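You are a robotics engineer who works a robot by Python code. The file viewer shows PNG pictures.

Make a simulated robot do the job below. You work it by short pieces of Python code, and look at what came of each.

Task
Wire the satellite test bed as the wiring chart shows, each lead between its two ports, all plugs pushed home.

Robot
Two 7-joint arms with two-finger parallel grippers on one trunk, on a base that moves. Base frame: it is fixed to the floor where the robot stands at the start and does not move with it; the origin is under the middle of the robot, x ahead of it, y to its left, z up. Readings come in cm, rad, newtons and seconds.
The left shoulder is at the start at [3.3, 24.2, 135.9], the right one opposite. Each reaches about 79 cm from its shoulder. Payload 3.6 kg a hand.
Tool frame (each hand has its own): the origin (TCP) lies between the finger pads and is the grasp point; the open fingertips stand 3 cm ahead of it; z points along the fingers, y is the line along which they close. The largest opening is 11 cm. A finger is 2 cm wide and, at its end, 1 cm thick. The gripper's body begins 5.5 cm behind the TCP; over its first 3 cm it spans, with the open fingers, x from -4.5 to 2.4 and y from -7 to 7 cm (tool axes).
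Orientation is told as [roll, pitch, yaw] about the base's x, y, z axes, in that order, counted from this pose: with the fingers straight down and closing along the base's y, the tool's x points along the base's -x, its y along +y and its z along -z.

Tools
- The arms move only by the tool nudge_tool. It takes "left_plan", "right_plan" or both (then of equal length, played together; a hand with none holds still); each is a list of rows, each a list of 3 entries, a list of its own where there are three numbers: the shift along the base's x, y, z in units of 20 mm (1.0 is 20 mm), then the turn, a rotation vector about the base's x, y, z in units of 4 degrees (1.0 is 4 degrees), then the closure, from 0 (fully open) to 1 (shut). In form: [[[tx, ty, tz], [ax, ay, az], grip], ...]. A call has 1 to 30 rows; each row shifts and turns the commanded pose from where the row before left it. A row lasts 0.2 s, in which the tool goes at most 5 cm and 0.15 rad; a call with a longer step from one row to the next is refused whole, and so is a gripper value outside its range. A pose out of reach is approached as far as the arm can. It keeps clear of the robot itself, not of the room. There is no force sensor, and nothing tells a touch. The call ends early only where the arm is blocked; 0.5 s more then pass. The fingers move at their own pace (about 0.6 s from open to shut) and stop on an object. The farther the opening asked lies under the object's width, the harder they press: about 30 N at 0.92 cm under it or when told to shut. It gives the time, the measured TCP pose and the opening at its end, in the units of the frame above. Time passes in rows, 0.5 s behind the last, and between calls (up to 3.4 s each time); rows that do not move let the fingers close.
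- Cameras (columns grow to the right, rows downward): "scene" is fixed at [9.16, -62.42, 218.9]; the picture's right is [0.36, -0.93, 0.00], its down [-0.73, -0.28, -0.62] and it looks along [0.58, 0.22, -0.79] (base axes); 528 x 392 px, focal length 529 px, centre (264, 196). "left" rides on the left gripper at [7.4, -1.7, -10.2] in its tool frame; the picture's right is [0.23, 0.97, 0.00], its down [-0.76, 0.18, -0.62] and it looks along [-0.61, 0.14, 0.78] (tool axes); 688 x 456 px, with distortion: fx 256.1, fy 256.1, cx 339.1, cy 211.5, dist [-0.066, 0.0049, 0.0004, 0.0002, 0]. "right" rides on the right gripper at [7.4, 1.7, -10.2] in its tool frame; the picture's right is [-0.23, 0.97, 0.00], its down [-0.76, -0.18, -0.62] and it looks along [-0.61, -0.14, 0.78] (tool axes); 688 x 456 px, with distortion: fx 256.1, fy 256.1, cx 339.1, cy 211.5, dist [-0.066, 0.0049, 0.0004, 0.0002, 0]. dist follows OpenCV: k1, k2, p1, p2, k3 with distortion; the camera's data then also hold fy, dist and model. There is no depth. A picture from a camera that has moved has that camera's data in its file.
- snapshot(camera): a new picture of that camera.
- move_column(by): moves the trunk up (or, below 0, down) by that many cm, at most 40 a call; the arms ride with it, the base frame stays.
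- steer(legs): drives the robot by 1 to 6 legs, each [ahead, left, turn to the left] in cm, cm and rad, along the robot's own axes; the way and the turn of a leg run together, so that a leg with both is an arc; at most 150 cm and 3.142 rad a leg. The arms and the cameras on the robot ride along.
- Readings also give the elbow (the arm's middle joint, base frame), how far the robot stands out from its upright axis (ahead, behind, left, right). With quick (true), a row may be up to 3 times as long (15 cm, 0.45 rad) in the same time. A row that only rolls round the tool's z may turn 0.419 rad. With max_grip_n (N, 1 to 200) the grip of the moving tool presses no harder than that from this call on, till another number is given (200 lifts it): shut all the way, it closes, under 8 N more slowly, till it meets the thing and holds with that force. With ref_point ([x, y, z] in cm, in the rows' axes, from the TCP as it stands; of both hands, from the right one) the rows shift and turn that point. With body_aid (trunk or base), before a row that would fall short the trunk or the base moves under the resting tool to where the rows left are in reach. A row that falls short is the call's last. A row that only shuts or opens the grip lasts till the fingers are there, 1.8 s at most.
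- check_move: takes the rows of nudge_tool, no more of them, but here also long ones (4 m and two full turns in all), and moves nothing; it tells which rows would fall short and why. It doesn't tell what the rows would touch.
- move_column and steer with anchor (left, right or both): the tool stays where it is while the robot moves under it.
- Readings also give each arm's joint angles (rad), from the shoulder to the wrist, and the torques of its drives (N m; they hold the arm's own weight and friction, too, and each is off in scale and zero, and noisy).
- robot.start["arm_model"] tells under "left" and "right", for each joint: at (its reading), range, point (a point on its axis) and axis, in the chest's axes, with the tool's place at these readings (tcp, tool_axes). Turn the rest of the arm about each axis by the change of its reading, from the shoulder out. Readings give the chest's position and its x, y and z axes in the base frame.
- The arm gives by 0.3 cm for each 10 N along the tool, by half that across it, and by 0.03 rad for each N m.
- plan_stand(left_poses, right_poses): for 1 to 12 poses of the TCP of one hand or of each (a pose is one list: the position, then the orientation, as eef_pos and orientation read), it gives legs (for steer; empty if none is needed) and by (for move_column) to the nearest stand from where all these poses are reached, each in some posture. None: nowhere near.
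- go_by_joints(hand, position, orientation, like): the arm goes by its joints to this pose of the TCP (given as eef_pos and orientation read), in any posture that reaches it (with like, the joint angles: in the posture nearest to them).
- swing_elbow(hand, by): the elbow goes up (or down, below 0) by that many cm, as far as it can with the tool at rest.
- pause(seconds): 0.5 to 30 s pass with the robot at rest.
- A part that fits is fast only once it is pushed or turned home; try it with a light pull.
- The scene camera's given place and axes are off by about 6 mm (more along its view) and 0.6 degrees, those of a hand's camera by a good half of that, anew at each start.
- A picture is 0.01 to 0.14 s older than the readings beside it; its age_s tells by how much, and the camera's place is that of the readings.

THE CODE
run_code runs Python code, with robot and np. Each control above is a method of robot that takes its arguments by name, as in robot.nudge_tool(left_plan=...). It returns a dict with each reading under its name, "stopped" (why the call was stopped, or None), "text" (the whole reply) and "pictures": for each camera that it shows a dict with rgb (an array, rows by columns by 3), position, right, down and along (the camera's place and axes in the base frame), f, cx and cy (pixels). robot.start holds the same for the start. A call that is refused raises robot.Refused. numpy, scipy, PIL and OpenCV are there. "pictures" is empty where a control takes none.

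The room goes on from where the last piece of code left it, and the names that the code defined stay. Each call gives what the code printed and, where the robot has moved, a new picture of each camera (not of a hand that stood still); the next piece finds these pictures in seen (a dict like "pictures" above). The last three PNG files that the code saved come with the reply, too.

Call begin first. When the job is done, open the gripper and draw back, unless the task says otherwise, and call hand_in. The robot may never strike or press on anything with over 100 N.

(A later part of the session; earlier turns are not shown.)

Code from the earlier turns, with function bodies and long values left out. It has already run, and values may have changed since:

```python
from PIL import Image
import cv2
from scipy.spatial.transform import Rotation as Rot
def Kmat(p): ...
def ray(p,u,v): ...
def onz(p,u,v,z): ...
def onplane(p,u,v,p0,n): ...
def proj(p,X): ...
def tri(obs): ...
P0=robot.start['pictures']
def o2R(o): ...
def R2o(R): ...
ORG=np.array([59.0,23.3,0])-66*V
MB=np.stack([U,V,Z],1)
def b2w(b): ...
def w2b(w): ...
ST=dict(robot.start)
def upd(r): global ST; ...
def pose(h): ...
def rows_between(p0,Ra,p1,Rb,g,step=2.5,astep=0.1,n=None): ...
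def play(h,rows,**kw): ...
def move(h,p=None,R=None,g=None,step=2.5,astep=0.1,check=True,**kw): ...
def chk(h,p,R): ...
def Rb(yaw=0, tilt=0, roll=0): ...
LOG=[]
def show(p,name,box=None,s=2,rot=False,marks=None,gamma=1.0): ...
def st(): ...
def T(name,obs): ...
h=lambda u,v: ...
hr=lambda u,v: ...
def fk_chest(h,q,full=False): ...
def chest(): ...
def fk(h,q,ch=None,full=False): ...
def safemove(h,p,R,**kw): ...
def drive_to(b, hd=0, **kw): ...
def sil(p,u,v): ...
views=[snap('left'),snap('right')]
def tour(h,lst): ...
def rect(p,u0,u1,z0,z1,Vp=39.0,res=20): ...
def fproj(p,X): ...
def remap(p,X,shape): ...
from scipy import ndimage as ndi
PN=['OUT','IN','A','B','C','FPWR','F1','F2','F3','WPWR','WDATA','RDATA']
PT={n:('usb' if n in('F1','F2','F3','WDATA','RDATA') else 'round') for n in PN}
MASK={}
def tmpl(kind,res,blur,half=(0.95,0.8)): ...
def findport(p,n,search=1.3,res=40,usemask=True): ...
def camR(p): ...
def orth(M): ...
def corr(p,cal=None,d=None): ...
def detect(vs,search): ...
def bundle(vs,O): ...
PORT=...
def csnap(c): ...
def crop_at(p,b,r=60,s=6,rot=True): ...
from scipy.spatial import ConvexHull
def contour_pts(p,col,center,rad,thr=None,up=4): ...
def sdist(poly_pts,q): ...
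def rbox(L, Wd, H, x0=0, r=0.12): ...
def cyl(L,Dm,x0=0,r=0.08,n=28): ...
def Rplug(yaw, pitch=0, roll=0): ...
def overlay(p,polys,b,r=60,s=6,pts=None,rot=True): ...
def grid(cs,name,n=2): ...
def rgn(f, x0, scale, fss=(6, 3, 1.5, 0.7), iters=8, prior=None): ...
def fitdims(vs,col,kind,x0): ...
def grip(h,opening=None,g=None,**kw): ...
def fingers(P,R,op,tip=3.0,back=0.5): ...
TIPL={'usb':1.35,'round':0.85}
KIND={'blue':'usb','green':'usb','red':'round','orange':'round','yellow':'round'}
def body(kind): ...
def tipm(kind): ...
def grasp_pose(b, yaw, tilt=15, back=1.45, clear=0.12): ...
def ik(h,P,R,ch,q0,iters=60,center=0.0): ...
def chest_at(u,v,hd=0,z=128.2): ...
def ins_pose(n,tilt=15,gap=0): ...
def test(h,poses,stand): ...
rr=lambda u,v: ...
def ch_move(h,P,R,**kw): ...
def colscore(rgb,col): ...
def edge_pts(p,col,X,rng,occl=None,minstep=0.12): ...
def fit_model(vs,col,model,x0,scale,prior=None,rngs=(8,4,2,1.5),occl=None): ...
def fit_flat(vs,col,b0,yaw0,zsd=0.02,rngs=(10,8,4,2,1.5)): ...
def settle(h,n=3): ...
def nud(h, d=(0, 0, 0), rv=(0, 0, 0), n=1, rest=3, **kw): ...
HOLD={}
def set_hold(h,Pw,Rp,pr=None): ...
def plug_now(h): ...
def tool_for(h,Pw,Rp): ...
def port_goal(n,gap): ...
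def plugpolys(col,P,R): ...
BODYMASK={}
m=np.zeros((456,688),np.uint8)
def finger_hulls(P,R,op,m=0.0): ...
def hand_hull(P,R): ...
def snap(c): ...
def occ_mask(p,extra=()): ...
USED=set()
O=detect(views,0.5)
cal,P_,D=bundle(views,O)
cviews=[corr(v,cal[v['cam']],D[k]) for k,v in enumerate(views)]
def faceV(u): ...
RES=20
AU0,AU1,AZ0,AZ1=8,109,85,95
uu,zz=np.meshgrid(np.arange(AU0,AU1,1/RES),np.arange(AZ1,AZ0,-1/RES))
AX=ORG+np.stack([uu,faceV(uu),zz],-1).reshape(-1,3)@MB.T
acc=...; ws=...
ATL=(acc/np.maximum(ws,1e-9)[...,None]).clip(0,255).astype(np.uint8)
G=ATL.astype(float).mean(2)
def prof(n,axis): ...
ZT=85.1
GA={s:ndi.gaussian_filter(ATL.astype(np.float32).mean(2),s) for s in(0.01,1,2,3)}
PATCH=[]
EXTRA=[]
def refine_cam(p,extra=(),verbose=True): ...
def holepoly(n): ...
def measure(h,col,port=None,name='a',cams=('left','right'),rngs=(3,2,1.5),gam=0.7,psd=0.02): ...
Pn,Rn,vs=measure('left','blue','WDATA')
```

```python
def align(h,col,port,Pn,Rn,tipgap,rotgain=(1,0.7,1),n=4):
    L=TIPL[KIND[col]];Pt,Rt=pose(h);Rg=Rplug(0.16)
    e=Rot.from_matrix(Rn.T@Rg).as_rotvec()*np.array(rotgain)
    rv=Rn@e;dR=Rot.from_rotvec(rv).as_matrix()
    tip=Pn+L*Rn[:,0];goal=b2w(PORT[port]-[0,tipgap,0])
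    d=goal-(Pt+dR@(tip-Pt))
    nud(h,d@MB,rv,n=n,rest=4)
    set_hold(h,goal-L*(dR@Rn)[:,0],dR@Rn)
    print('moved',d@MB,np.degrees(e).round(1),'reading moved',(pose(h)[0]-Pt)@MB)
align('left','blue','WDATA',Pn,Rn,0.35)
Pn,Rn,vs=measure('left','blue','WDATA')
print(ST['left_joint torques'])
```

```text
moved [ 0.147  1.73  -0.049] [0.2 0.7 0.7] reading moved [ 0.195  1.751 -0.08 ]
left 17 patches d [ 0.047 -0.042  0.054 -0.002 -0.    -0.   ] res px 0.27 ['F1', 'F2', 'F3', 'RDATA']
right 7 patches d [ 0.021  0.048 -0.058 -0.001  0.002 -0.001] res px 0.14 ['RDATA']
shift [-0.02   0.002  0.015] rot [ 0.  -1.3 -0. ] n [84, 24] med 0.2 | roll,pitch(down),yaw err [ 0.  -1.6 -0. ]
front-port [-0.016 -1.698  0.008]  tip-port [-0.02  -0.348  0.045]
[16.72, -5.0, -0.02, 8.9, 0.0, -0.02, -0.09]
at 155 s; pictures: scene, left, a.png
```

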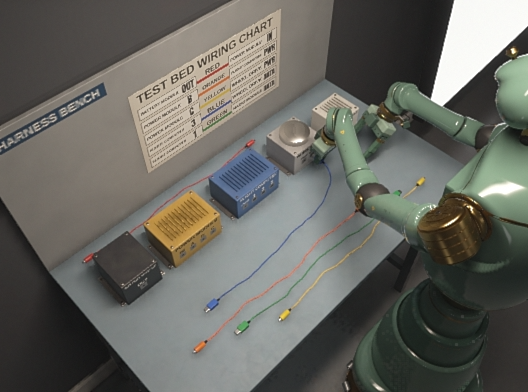

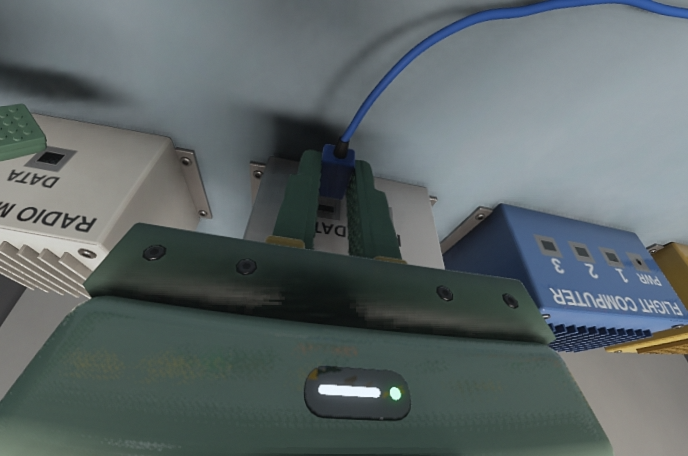

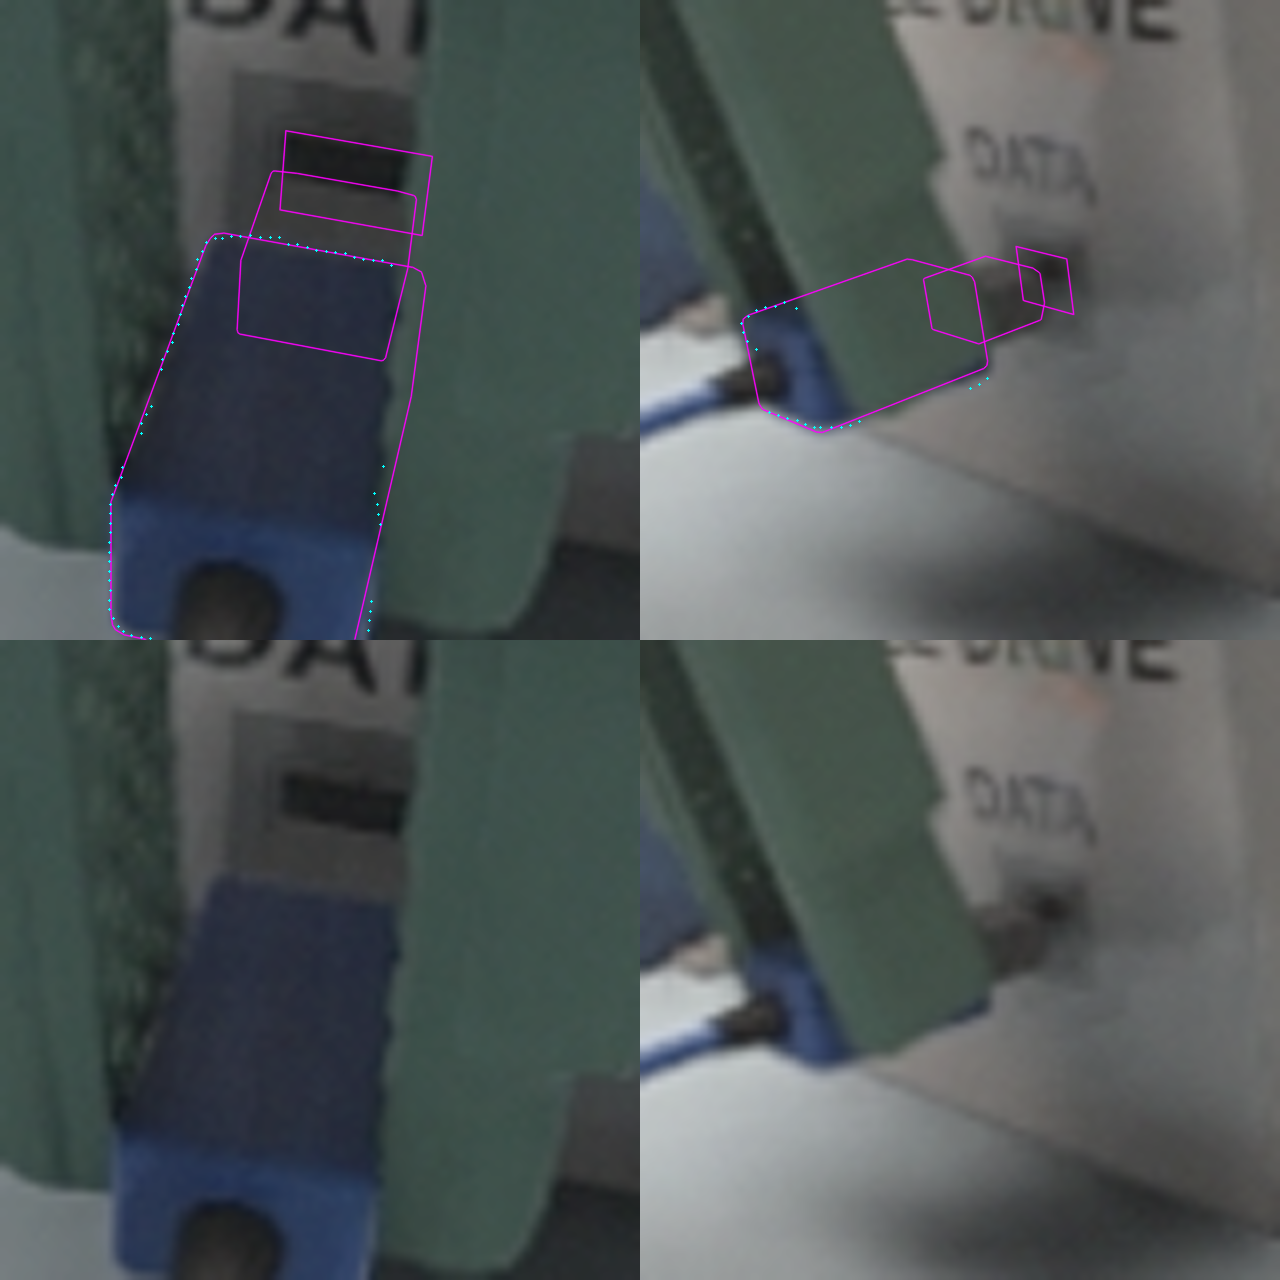

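```python
def force(h,tau0):
    P,R,pts,axs=fk(h,ST[h+'_joint angles'],full=True);X=plug_now(h)[0] if h in HOLD else P
    J=np.cross(axs,(X-pts)/100);w=np.array([1,1,1,1,3,3,3.])
    return np.linalg.lstsq(J*w[:,None],(np.array(ST[h+'_joint torques'])-tau0)*w,rcond=None)[0]@MB
def push(h,steps,per=0.12,dz=0):
    P0,Rr=pose(h);tau0=np.array(ST[h+'_joint torques']);tot=0
    for s in steps:
        r=nud(h,[-0.0028*s,s,dz*s],n=max(1,int(np.ceil(abs(s)/per))),rest=2);tot+=s
        P,R=pose(h);d=(P-P0)@MB
        print('cmd %.2f'%tot,'moved',d.round(2),'lag %.2f'%(tot-d[1]),'rot',(np.degrees(Rot.from_matrix(R@Rr.T).as_rotvec())@MB).round(1),'F',force(h,tau0).round(0),'open',ST[h+'_opening'])
        if r.get('stopped') or abs(tot-d[1])>0.42: break
    return tot
push('left',[0.25,0.25,0.25])
Pn,Rn,vs=measure('left','blue','WDATA',psd=0.004)
```

```text
cmd 0.25 moved [ 0.11  0.09 -0.18] lag 0.16 rot [0. 0. 0.] F [ 0. -0. -0.] open 1.69
cmd 0.50 moved [-0.01  0.34 -0.04] lag 0.16 rot [0. 0. 0.] F [ 0.  0. -0.] open 1.69
cmd 0.75 moved [ 0.05  0.58 -0.04] lag 0.17 rot [-0.1 -0.  -0.1] F [ 0.  2. -1.] open 1.69
left 17 patches d [ 0.052 -0.087 -0.06  -0.002 -0.001 -0.001] res px 0.41 ['F1', 'F2', 'F3', 'RDATA']
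right 6 patches d [ 0.029  0.043 -0.056 -0.001  0.001 -0.001] res px 0.14 ['RDATA']
shift [-0.077  0.08   0.04 ] rot [-0.  -0.6  0.1] n [97, 20] med 0.34 | roll,pitch(down),yaw err [-0.  -0.8  0.1]
front-port [-0.023 -1.045 -0.011]  tip-port [-0.028  0.304  0.006]
at 158 s; pictures: scene, left, a.png
```

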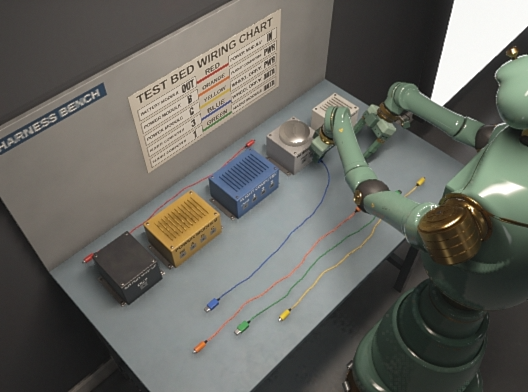

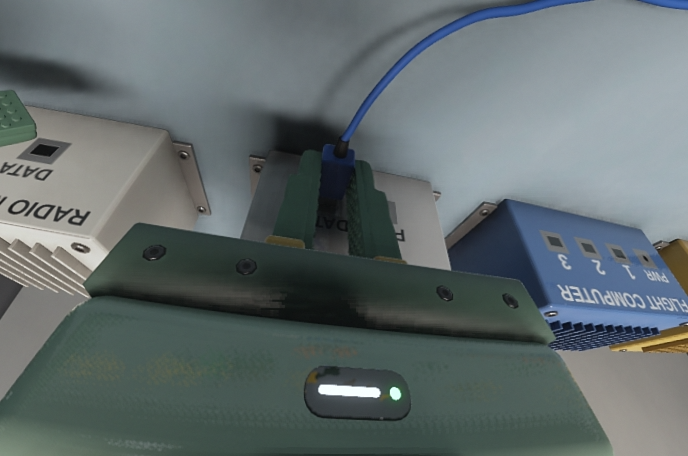

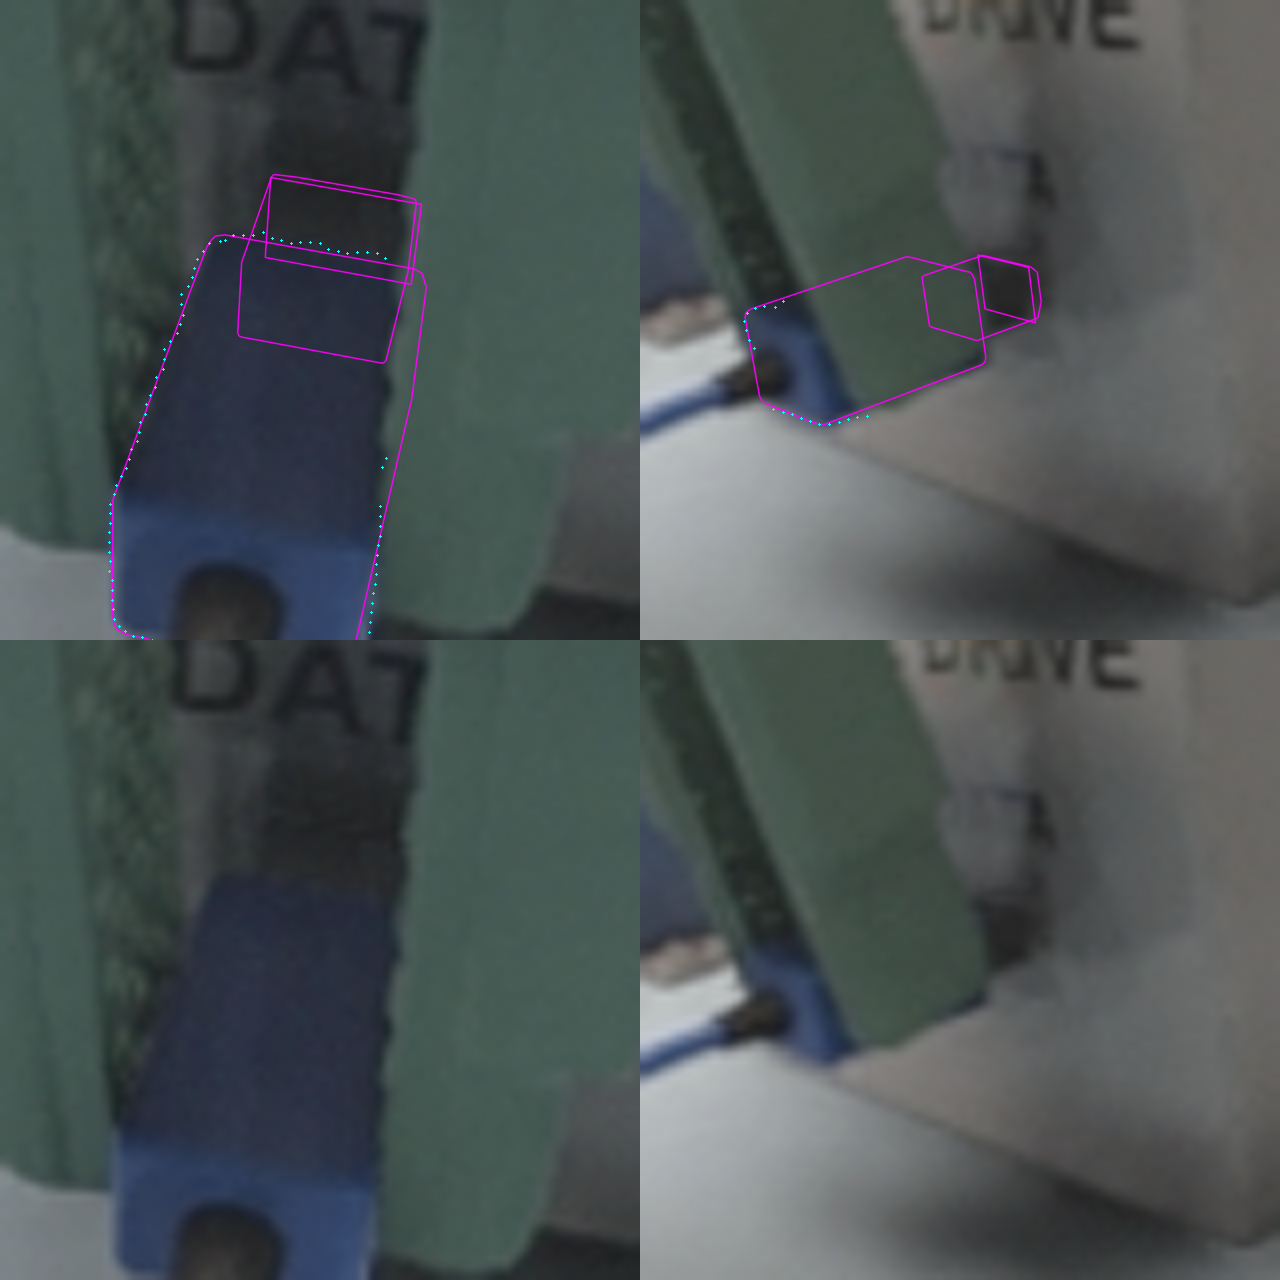

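```python
def push(h,steps,per=0.12,dz=0,Fmax=28,tau0=None):
    P0,Rr=pose(h);tot=0
    if tau0 is None: tau0=np.array(ST[h+'_joint torques'])
    for s in steps:
        r=nud(h,[-0.0028*s,s,dz*s],n=max(1,int(np.ceil(abs(s)/per))),rest=2);tot+=s
        P,R=pose(h);d=(P-P0)@MB;F=force(h,tau0)
        print('cmd %.2f'%tot,'moved',d.round(2),'lag %.2f'%(tot-d[1]),'rot',(np.degrees(Rot.from_matrix(R@Rr.T).as_rotvec())@MB).round(1),'F',F.round(0),'open',ST[h+'_opening'])
        if r.get('stopped') or abs(tot-d[1])>0.6 or np.linalg.norm(F)>Fmax: break
    return tot
tauF=np.array([16.72,-5.0,-0.02,8.9,0.0,-0.02,-0.09])
push('left',[0.25,0.25,0.2,0.15,0.15,0.15,0.15],tau0=tauF)
Pn,Rn,vs=measure('left','blue','WDATA',psd=0.004)
```

```text
cmd 0.25 moved [-0.07  0.25 -0.1 ] lag -0.00 rot [-0.1 -0.1 -0. ] F [ 0.  3. -0.] open 1.69
cmd 0.50 moved [-0.18  0.41  0.  ] lag 0.09 rot [-0.4 -0.3 -0.1] F [-1.  6. -1.] open 1.69
cmd 0.70 moved [-0.11  0.42  0.02] lag 0.28 rot [-0.6 -0.2  0. ] F [-1.  9. -1.] open 1.69
cmd 0.85 moved [-0.05  0.79  0.03] lag 0.06 rot [-0.5  0.1  0.1] F [ 0. 10. -2.] open 1.69
cmd 1.00 moved [-0.14  1.03 -0.09] lag -0.03 rot [-0.6 -0.1  0.1] F [-1.  9. -1.] open 1.69
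cmd 1.15 moved [-0.09  0.9   0.09] lag 0.25 rot [-0.7 -0.1 -0. ] F [ 0. 12. -1.] open 1.69
cmd 1.30 moved [-0.1   0.92  0.1 ] lag 0.38 rot [-0.8  0.1 -0.1] F [-0. 15. -0.] open 1.69
left 19 patches d [ 0.03  -0.148 -0.002 -0.002 -0.002 -0.   ] res px 0.43 ['FPWR', 'F1', 'F2', 'F3', 'WPWR', 'RDATA']
right 5 patches d [ 0.068 -0.007  0.029  0.     0.001 -0.001] res px 0.11 ['RDATA']
shift [-0.015  0.219 -0.108] rot [-0. -0. -0.] n [45, 22] med 0.22 | roll,pitch(down),yaw err [ 0.   0.6 -0.2]
front-port [-0.062 -0.027 -0.088]  tip-port [-0.061  1.323 -0.102]
at 165 s; pictures: scene, left, a.png
```

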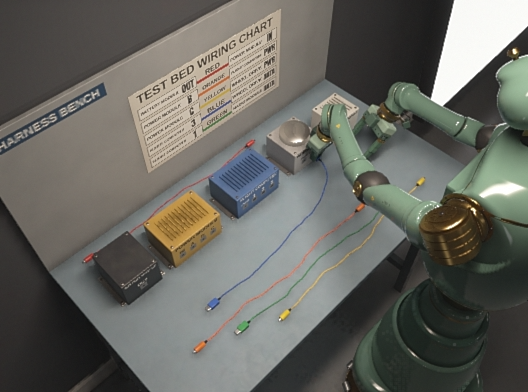

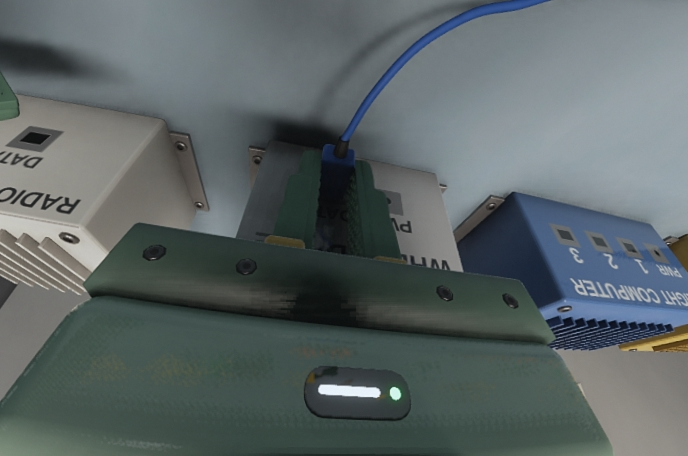

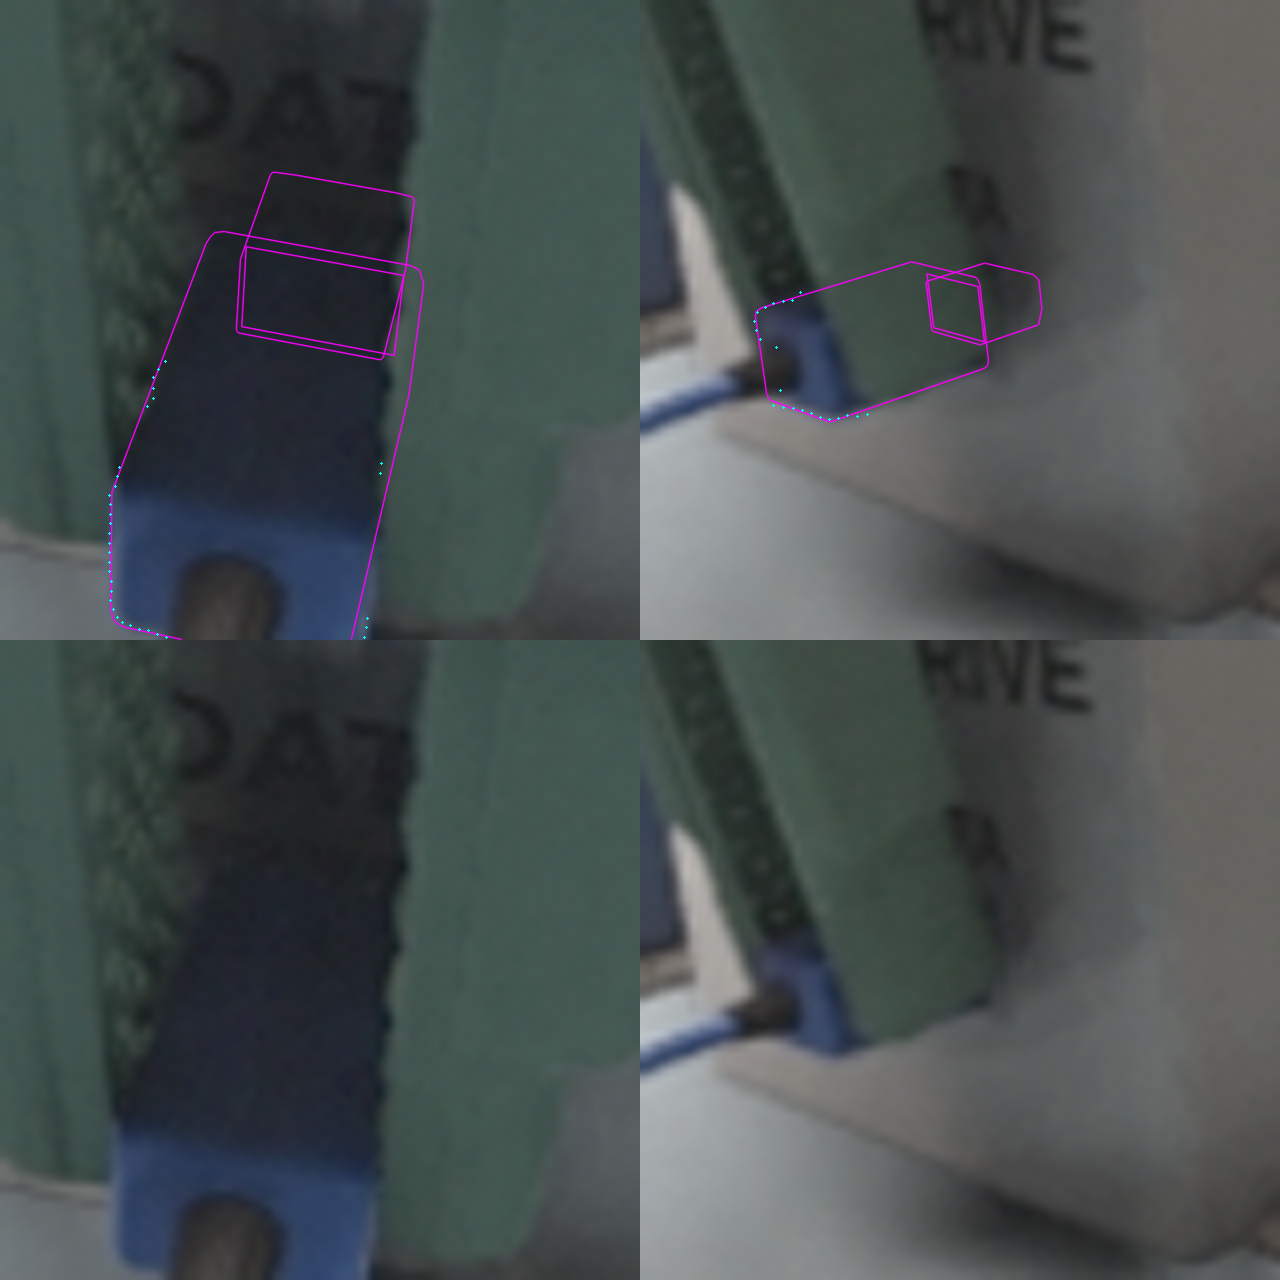

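```python
push('left',[0.15,0.15,0.1],tau0=tauF,Fmax=22)
Pn,Rn,vs=measure('left','blue','WDATA',psd=0.004)
```

```text
cmd 0.15 moved [0.   0.   0.01] lag 0.15 rot [-0.1 -0.  -0. ] F [ 1. 18. -1.] open 1.69
cmd 0.30 moved [0.01 0.01 0.02] lag 0.29 rot [-0.3  0.1 -0. ] F [ 0. 22. -1.] open 1.69
left 19 patches d [-0.019 -0.118 -0.041 -0.003 -0.001  0.   ] res px 0.37 ['FPWR', 'F1', 'F2', 'F3', 'WPWR', 'RDATA']
right 5 patches d [ 0.021  0.005  0.031  0.001  0.    -0.002] res px 0.16 ['RDATA']
shift [-0.005  0.192 -0.086] rot [-0. -0. -0.] n [47, 21] med 0.23 | roll,pitch(down),yaw err [ 0.1  0.9 -0.3]
front-port [-0.048 -0.058 -0.058]  tip-port [-0.046  1.292 -0.08 ]
at 167 s; pictures: scene, a.png
```

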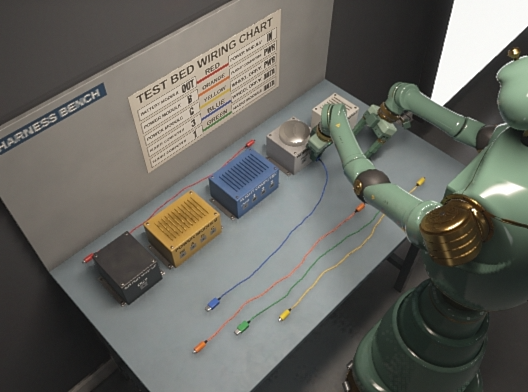

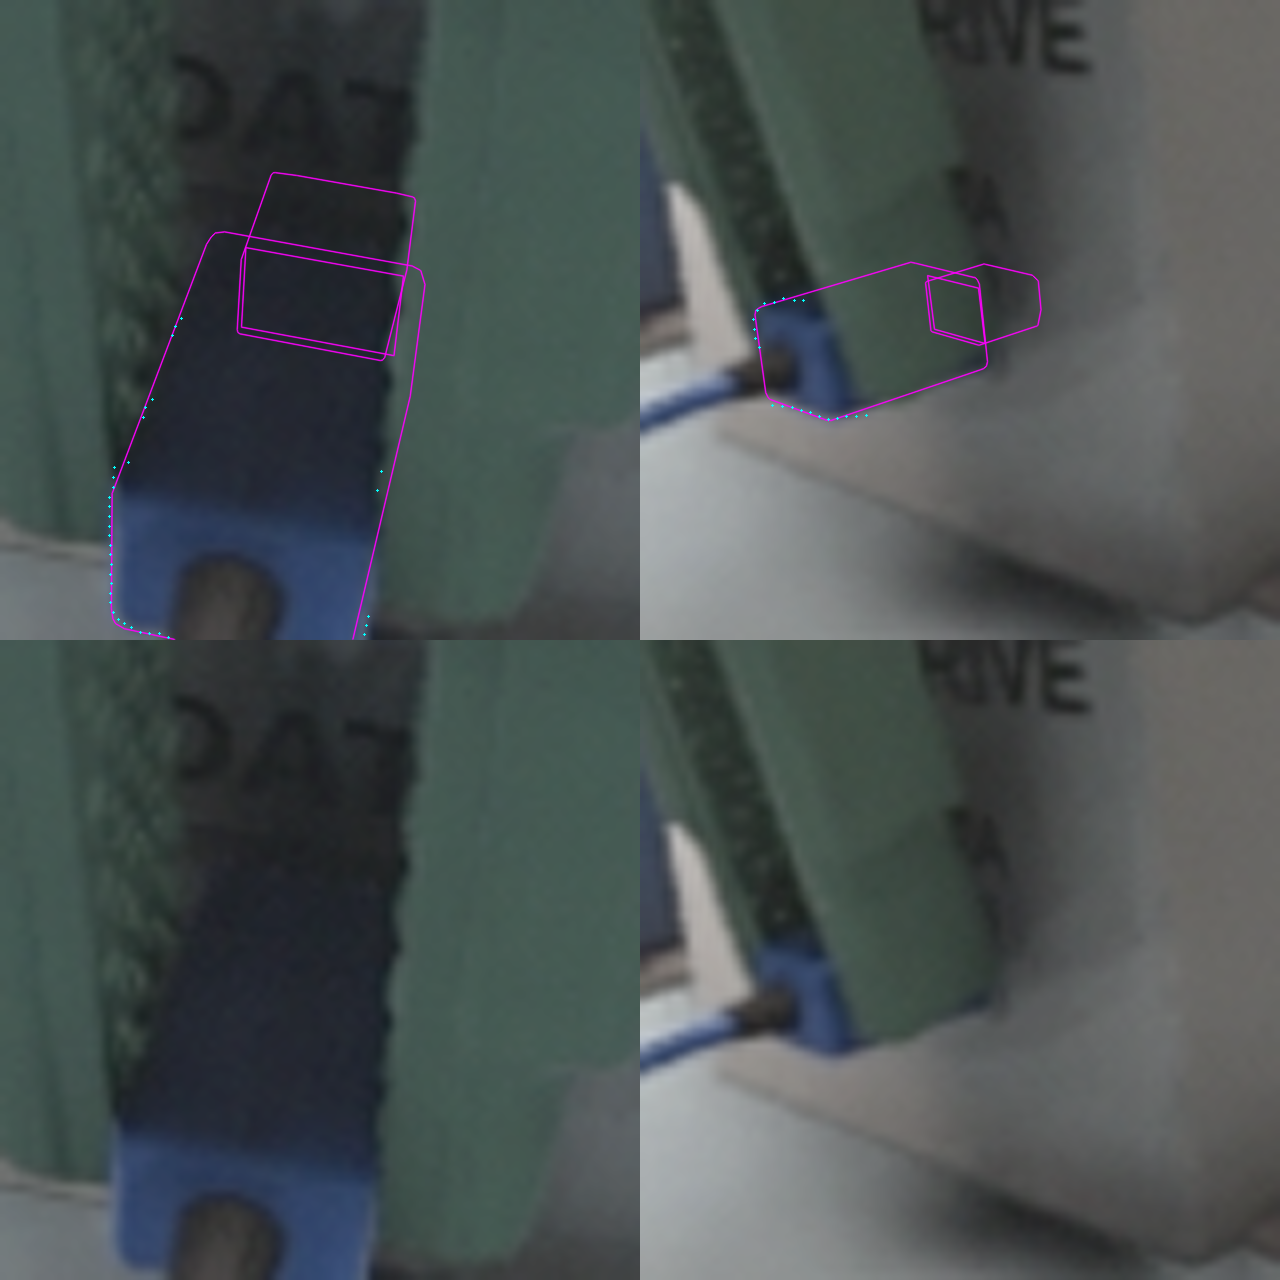

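```python
def back(h,steps,tau0):
    P0,Rr=pose(h);tot=0
    for s in steps:
        nud(h,[0,-s,0],n=max(1,int(np.ceil(s/0.15))),rest=2);tot+=s
        P,R=pose(h);F=force(h,tau0);print('back %.2f'%tot,'moved',((P-P0)@MB).round(2),'rot',(np.degrees(Rot.from_matrix(R@Rr.T).as_rotvec())@MB).round(1),'F',F.round(0))
        if F[1]<-3.5: break
    return tot
back('left',[0.3,0.2,0.15,0.1,0.1,0.1],tauF)
Pn,Rn,vs=measure('left','blue','WDATA',psd=0.004)
```

```text
back 0.30 moved [-0.01 -0.01 -0.01] rot [ 0.2 -0.1  0. ] F [-0. 16. -0.]
back 0.50 moved [-0.   -0.02 -0.03] rot [ 0.4 -0.2  0. ] F [ 0. 10. -1.]
back 0.65 moved [-0.02 -0.04 -0.04] rot [ 0.8 -0.2  0. ] F [-2.  3. -1.]
back 0.75 moved [-0.01 -0.05 -0.05] rot [ 0.9 -0.2  0.1] F [-1.  2. -1.]
back 0.85 moved [-0.02 -0.06 -0.06] rot [ 1.  -0.2  0. ] F [-1. -0. -1.]
back 0.95 moved [-0.01 -0.07 -0.07] rot [ 1.1 -0.2  0.1] F [-1. -2. -1.]
left 18 patches d [-0.066 -0.091 -0.055 -0.001  0.    -0.001] res px 0.63 ['F1', 'F2', 'F3', 'WPWR', 'RDATA']
right 5 patches d [ 0.017  0.021  0.065  0.001  0.    -0.002] res px 0.16 ['RDATA']
shift [-0.009  0.185 -0.058] rot [ 0.  -0.1  0.1] n [61, 21] med 0.23 | roll,pitch(down),yaw err [-0.1 -0.3  0. ]
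front-port [-0.061 -0.08  -0.059]  tip-port [-0.066  1.27  -0.052]
at 171 s; pictures: scene, a.png
```

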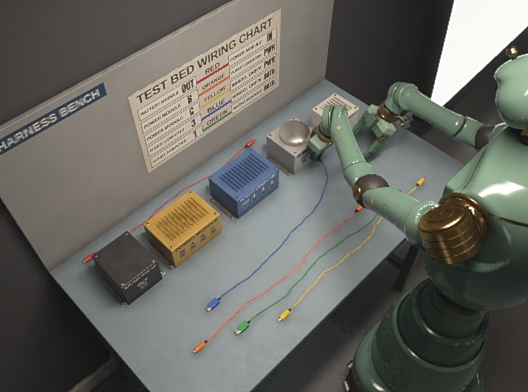

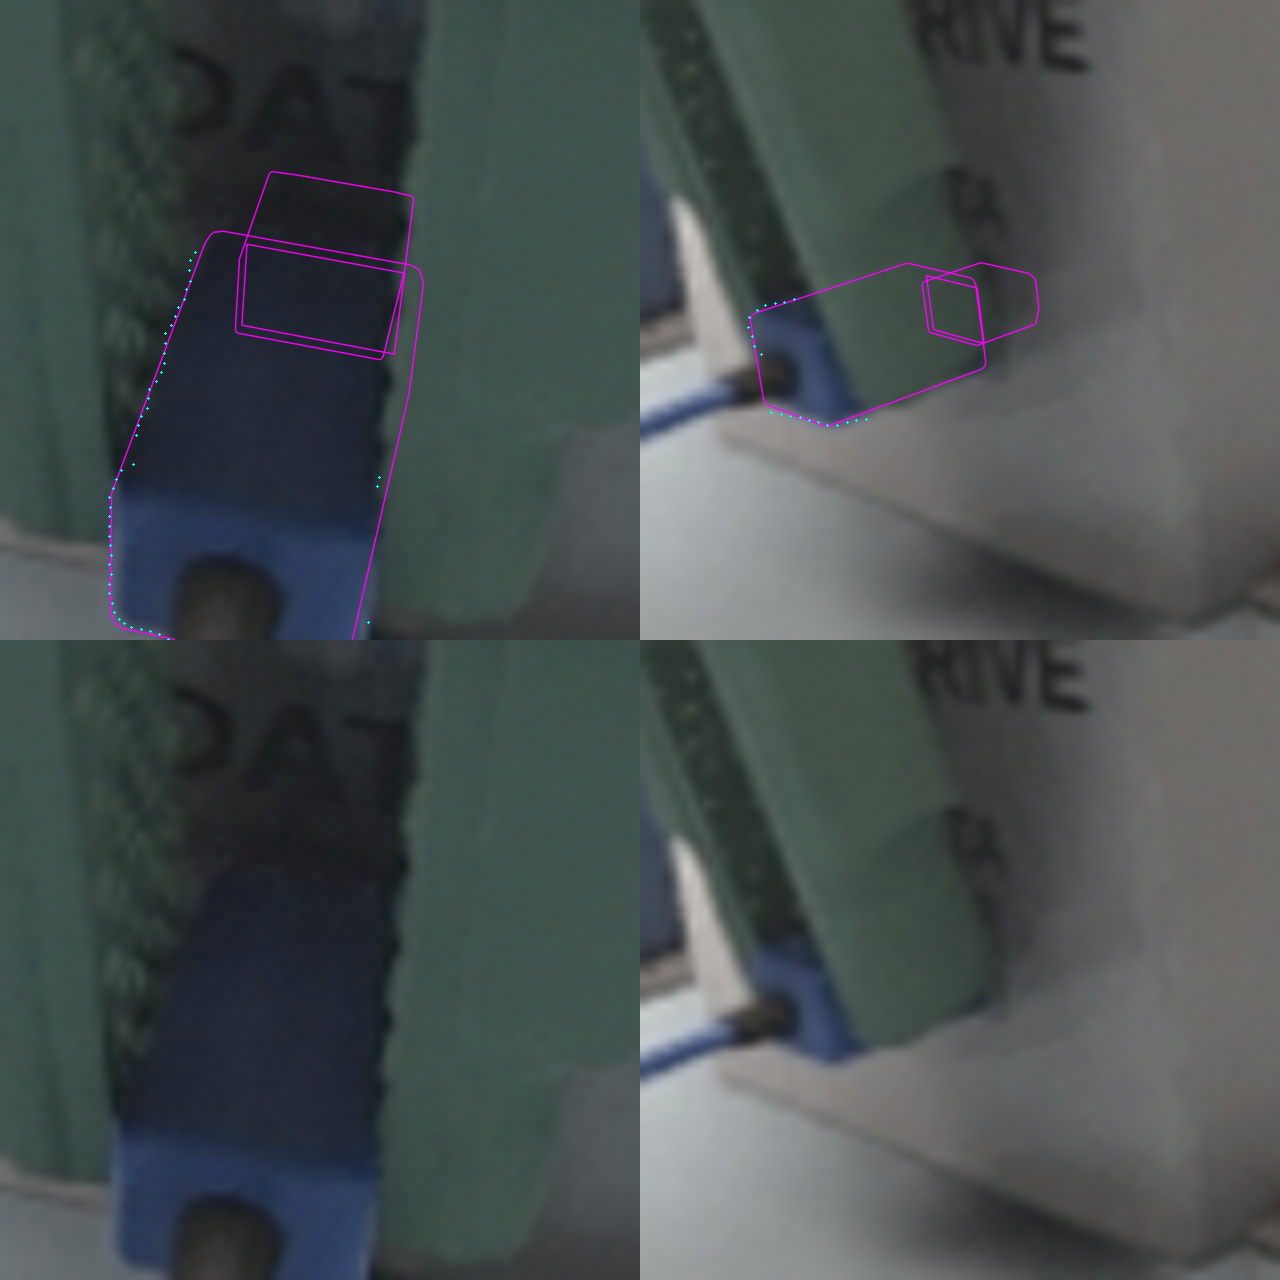

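```python
push('left',[0.3,0.3],tau0=tauF)
back('left',[0.4],tauF)
print(grip('left',2.9))
nud('left',[0,-1.2,4.5],n=4)
def seated(col,port,cams=('left','right'),name='a',r=40,s=8,vs=None):
    kind=KIND[col];B=body(kind);P,R=port_goal(port,0.0)
    USED.add(port);EXTRA.append(plugpolys(col,P,R)[0]) if not any(np.allclose(e.mean(0),plugpolys(col,P,R)[0].mean(0)) for e in EXTRA) else None
    vs=[refine_cam(snap(c)) for c in cams] if vs is None else vs
    model=lambda x:P+MB@x[:3]+B@(R@Rot.from_rotvec(x[3:]).as_matrix()).T
    occl=[[fproj(v,X) for X in finger_hulls(*v['L' if v['cam']=='left' else 'R'],v['opL' if v['cam']=='left' else 'opR'])] for v in vs]
    x,res,C=fit_model(vs,col,model,np.zeros(6),[.2]*3+[.05]*3,(np.zeros(6),np.array([.1,1,.1,.02,.05,.05])),(3,2,1.5),occl)
    Pn=P+MB@x[:3];Rn=R@Rot.from_rotvec(x[3:]).as_matrix()
    print(port,col,'front-port',x[:3].round(2),'rot',np.degrees(x[3:]).round(1),'n',[len(c) for c in C],'med',np.median(abs(res)).round(2))
    ov=[];raw=[]
    for v,c in zip(vs,C):
        w=dict(v);w['rgb']=(255*(v['rgb']/255.)**0.75).astype(np.uint8)
        ov.append(overlay(w,plugpolys(col,Pn,Rn)[:1],Pn,r=r,s=s,pts=c));raw.append(overlay(w,[],Pn,r=r,s=s))
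    if name: grid(ov+raw,name,len(ov))
    return x,raw
seated('blue','WDATA');st()
```

```text
cmd 0.30 moved [-0.    0.01  0.01] lag 0.29 rot [-0.2 -0.1 -0.2] F [-1.  3. -2.] open 1.69
cmd 0.60 moved [0.01 0.04 0.04] lag 0.56 rot [-0.6 -0.1 -0. ] F [-1. 10. -2.] open 1.69
back 0.40 moved [-0.   -0.02 -0.02] rot [ 0.4  0.1 -0.1] F [-0.  1. -1.]
2.89
left 22 patches d [-0.049 -0.131  0.024 -0.003 -0.002 -0.002] res px 0.32 ['FPWR', 'F1', 'F2', 'F3', 'WPWR', 'RDATA']
right 5 patches d [ 0.02   0.017  0.064  0.     0.001 -0.002] res px 0.14 ['RDATA']
WDATA blue front-port [ 0.04 -0.02 -0.  ] rot [-1.1 -2.1 -2. ] n [103, 64] med 0.26
left B [83.682 36.135 95.99 ] ori [  0.3 -14.3  66.4] open 2.89 q [0.915, -0.269, -0.487, 0.967, 0.702, -1.965, 1.204] elbow [ 68.892   7.077 110.23 ]
right B [97.046 29.671 93.49 ] ori [  0.2 -35.  130.8] open 9.04 q [0.524, 0.321, -0.382, 1.602, 1.396, -1.724, -0.173] elbow [116.273  -1.514 102.45 ]
base B [ 83.234 -21.643   0.   ] hd -0.052557780442236295 chest [ 83.259 -18.775 128.15 ] [0.4094, 0.9092, -0.0755] out [60.6, 32.3, 30.7, 40.0] [-39.6, 36.7] t 176.7
at 177 s; pictures: scene, left, a.png
```

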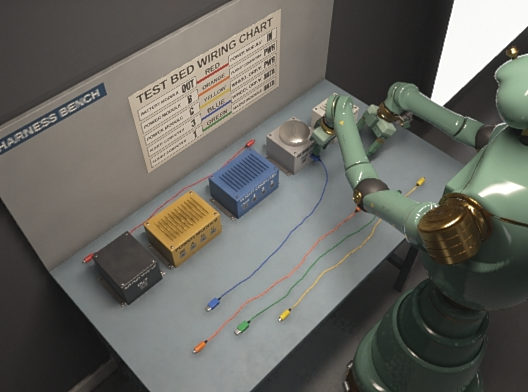

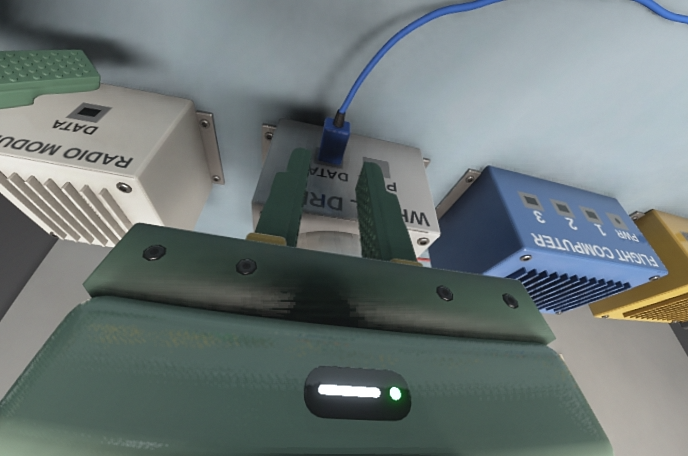

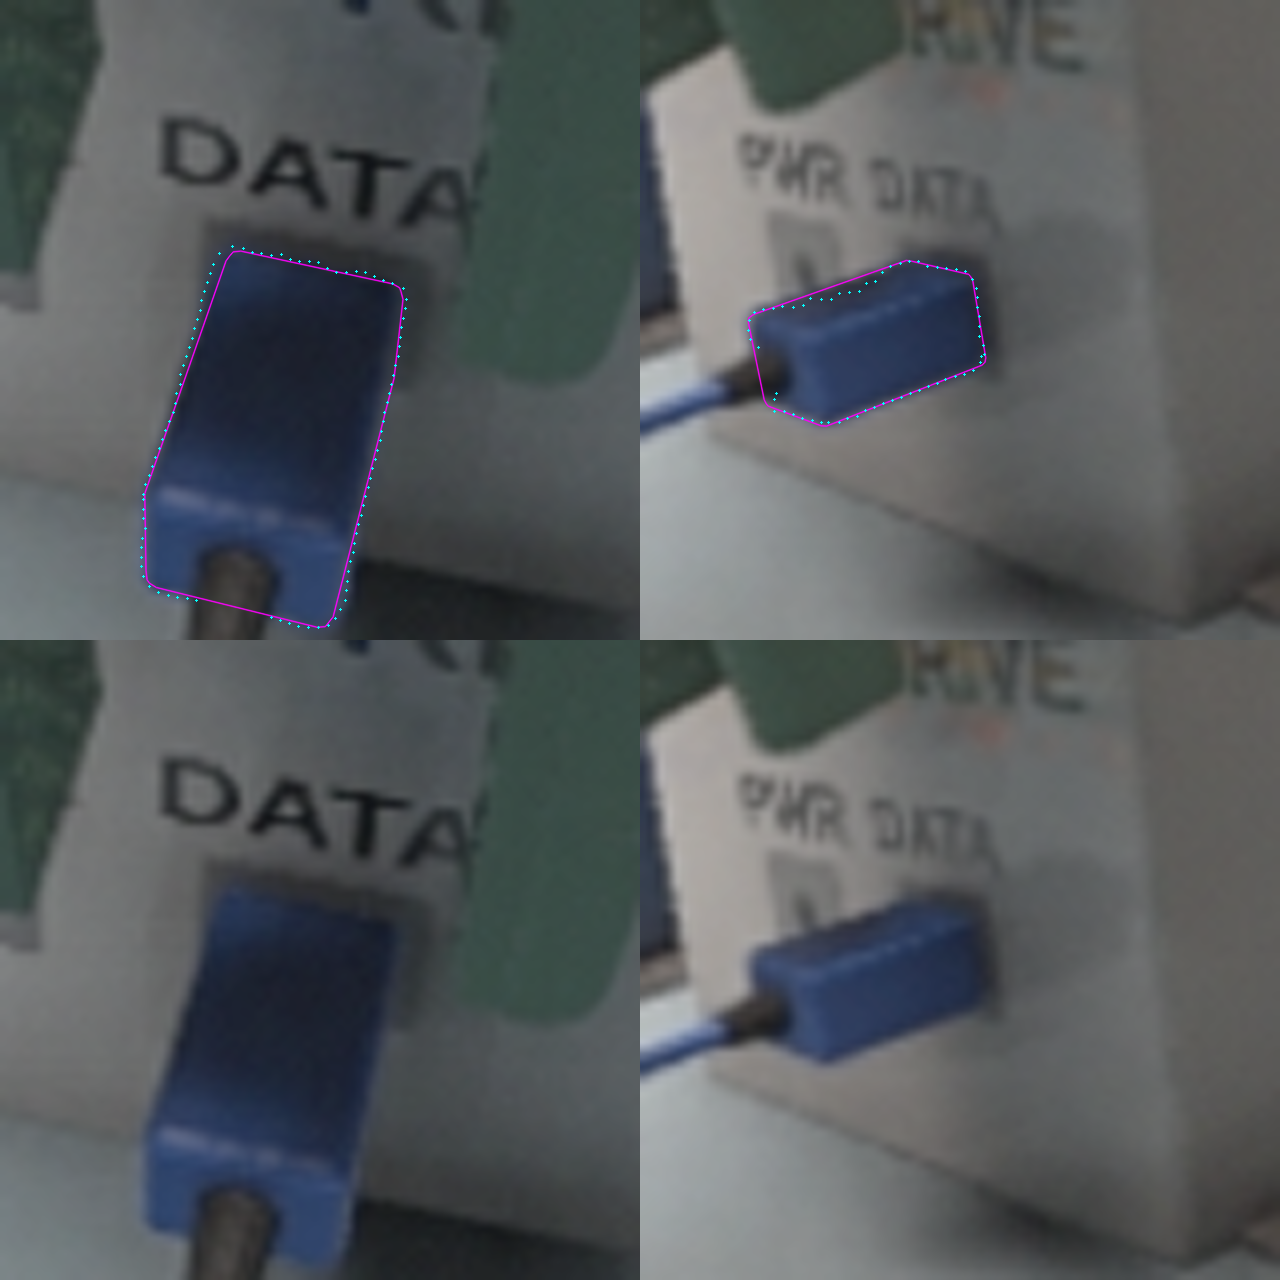

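```python
def baseB():
    x=ST['robot x, y, heading'];return w2b([x[0],x[1],0])
def park(h,z=102):
    P,R=pose(h);b=w2b(P);s=-1 if h=='left' else 1
    if b[2]<z-3: safemove(h,b2w([b[0],b[1]-(3 if b[1]>28 else 0),z-2]),R)
    return safemove(h,b2w([baseB()[0]+s*20,baseB()[1]+44,z]),Rb(s*20,32))
park('right');park('left')
drive_to([39,-21.5],0);st()
def scene_b(u,v,z=None):
    return w2b(onz(SC,u,v,ZT+0.7 if z is None else z))
# correct the scene camera on known points
Sraw=P0['scene']
obsS=[((1025,576),[81.95-1.45,23.72,85.8]),((1080,622),[81.7-1.45,15.83,85.8]),((265,773),[10.1,59.2,85.8])]+[(uv,list(PORT[n])) for n,uv in[('OUT',(431,858)),('IN',(549,763)),('A',(579,739)),('B',(609,715)),('C',(639,691)),('FPWR',(736,616)),('F1',(763,594)),('F2',(789,573)),('F3',(816,552)),('WPWR',(912,480)),('WDATA',(936,461)),('RDATA',(1039,381))]]
XS=np.array([b2w(o[1]) for o in obsS]);uvS=(np.array([o[0] for o in obsS])+.5)/3-.5
Sraw=dict(Sraw);Sraw['cam']='scene'
dS,r=rgn(lambda d:((fproj(corr(Sraw,cal=d),XS)-uvS)/0.4).ravel(),np.zeros(6),[.5]*3+[.01]*3,fss=(30,8,3),prior=(np.zeros(6),np.array([.6]*3+[.012]*3)))
SC=corr(Sraw,cal=dS);print(dS,abs(r*.4).max())
print('blue1',scene_b(213,304))
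```

```text
left B [ 18.596  22.438 101.83 ] ori [ -0.1 -31.9  46.4] open 2.89 q [0.297, 0.311, -0.208, 2.251, 1.222, -2.26, 0.934] elbow [ 5.528 -7.266 99.98 ]
right B [ 58.419  22.511 102.08 ] ori [ -0.2 -32.   86.6] open 9.04 q [0.374, 0.503, -0.363, 2.248, 1.25, -2.105, 1.035] elbow [ 77.192  -5.713 102.23 ]
base B [ 38.846 -21.593   0.   ] hd 0.1766253376100932 chest [ 38.738 -18.598 128.24 ] [0.4066, 0.9105, -0.0754] out [48.0, 32.3, 39.5, 45.4] [-39.6, 36.7] t 188.0
[-0.312 -0.099  1.47  -0.01   0.004 -0.006] 1.0763113616517899
blue1 [25.882 23.063 85.8  ]
at 188 s; pictures: scene, right, left
```

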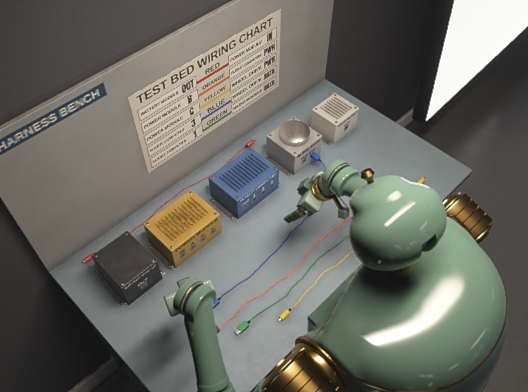

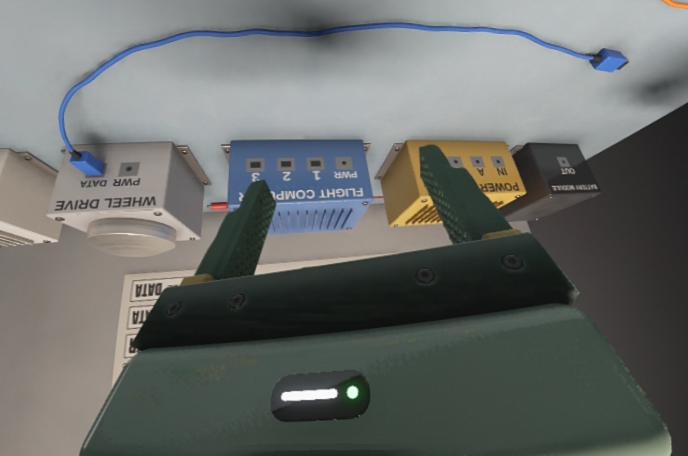

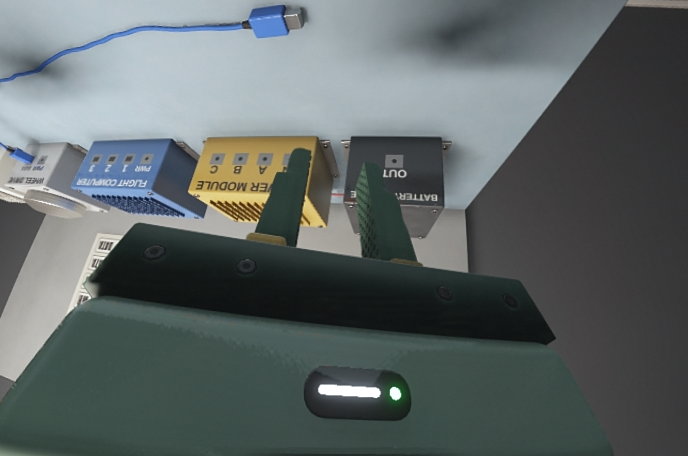

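```python
a=csnap('left');c0=w2b(onz(a,268,20,ZT+0.7));print(c0)
x,ov=fit_flat([a],'blue',c0+[-1.45,0,0],90)
safemove('left',b2w([5,22,102]),Rb(-30,32))
def hover(h,col,x,tilt=15,up=4,op=3.6,two=False):
    Pg,Rg=grasp_pose(x[:3],x[3],tilt,clear=0.12)
    if abs(ST[h+'_opening']-op)>0.3: grip(h,op)
    if w2b(pose(h)[0])[2]>Pg[2]+up+3 or np.linalg.norm(pose(h)[0][:2]-Pg[:2])>3:
        if safemove(h,Pg+[0,0,9],Rg) is None: return None
    safemove(h,Pg+[0,0,up],Rg);settle(h)
    a=refine_cam(snap(h));x,ov=fit_flat([a],col,x[:3],x[3]);grid(ov,'a',1);return x
x=hover('right','blue',x);st()
```

```text
[26.34  23.148 85.8  ]
fit blue [24.83  23.258 85.803 91.122] n 90 med 0.34
right 7 patches d [-0.129  0.033  0.006 -0.001  0.    -0.004] res px 0.11 ['OUT', 'IN', 'A']
fit blue [24.811 23.26  85.804 90.808] n 107 med 0.19
left B [  5.168  21.987 102.04 ] ori [  0. -32.  36.] open 2.89 q [0.183, 0.555, 0.19, 2.112, 1.574, -2.094, 0.433] elbow [ -2.047 -10.66  102.22 ]
right B [27.205 23.435 92.46 ] ori [  0.1 -15.  156.9] open 3.59 q [0.84, -0.199, -0.923, 1.152, 1.258, -1.892, -0.023] elbow [ 54.444   5.625 107.59 ]
base B [ 38.868 -21.594   0.   ] hd 0.1766253376100932 chest [ 38.781 -18.349 128.2  ] [0.4067, 0.9105, -0.0753] out [50.4, 32.3, 47.8, 30.4] [-39.6, 36.7] t 194.8
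at 195 s; pictures: scene, right, left, a.png
```

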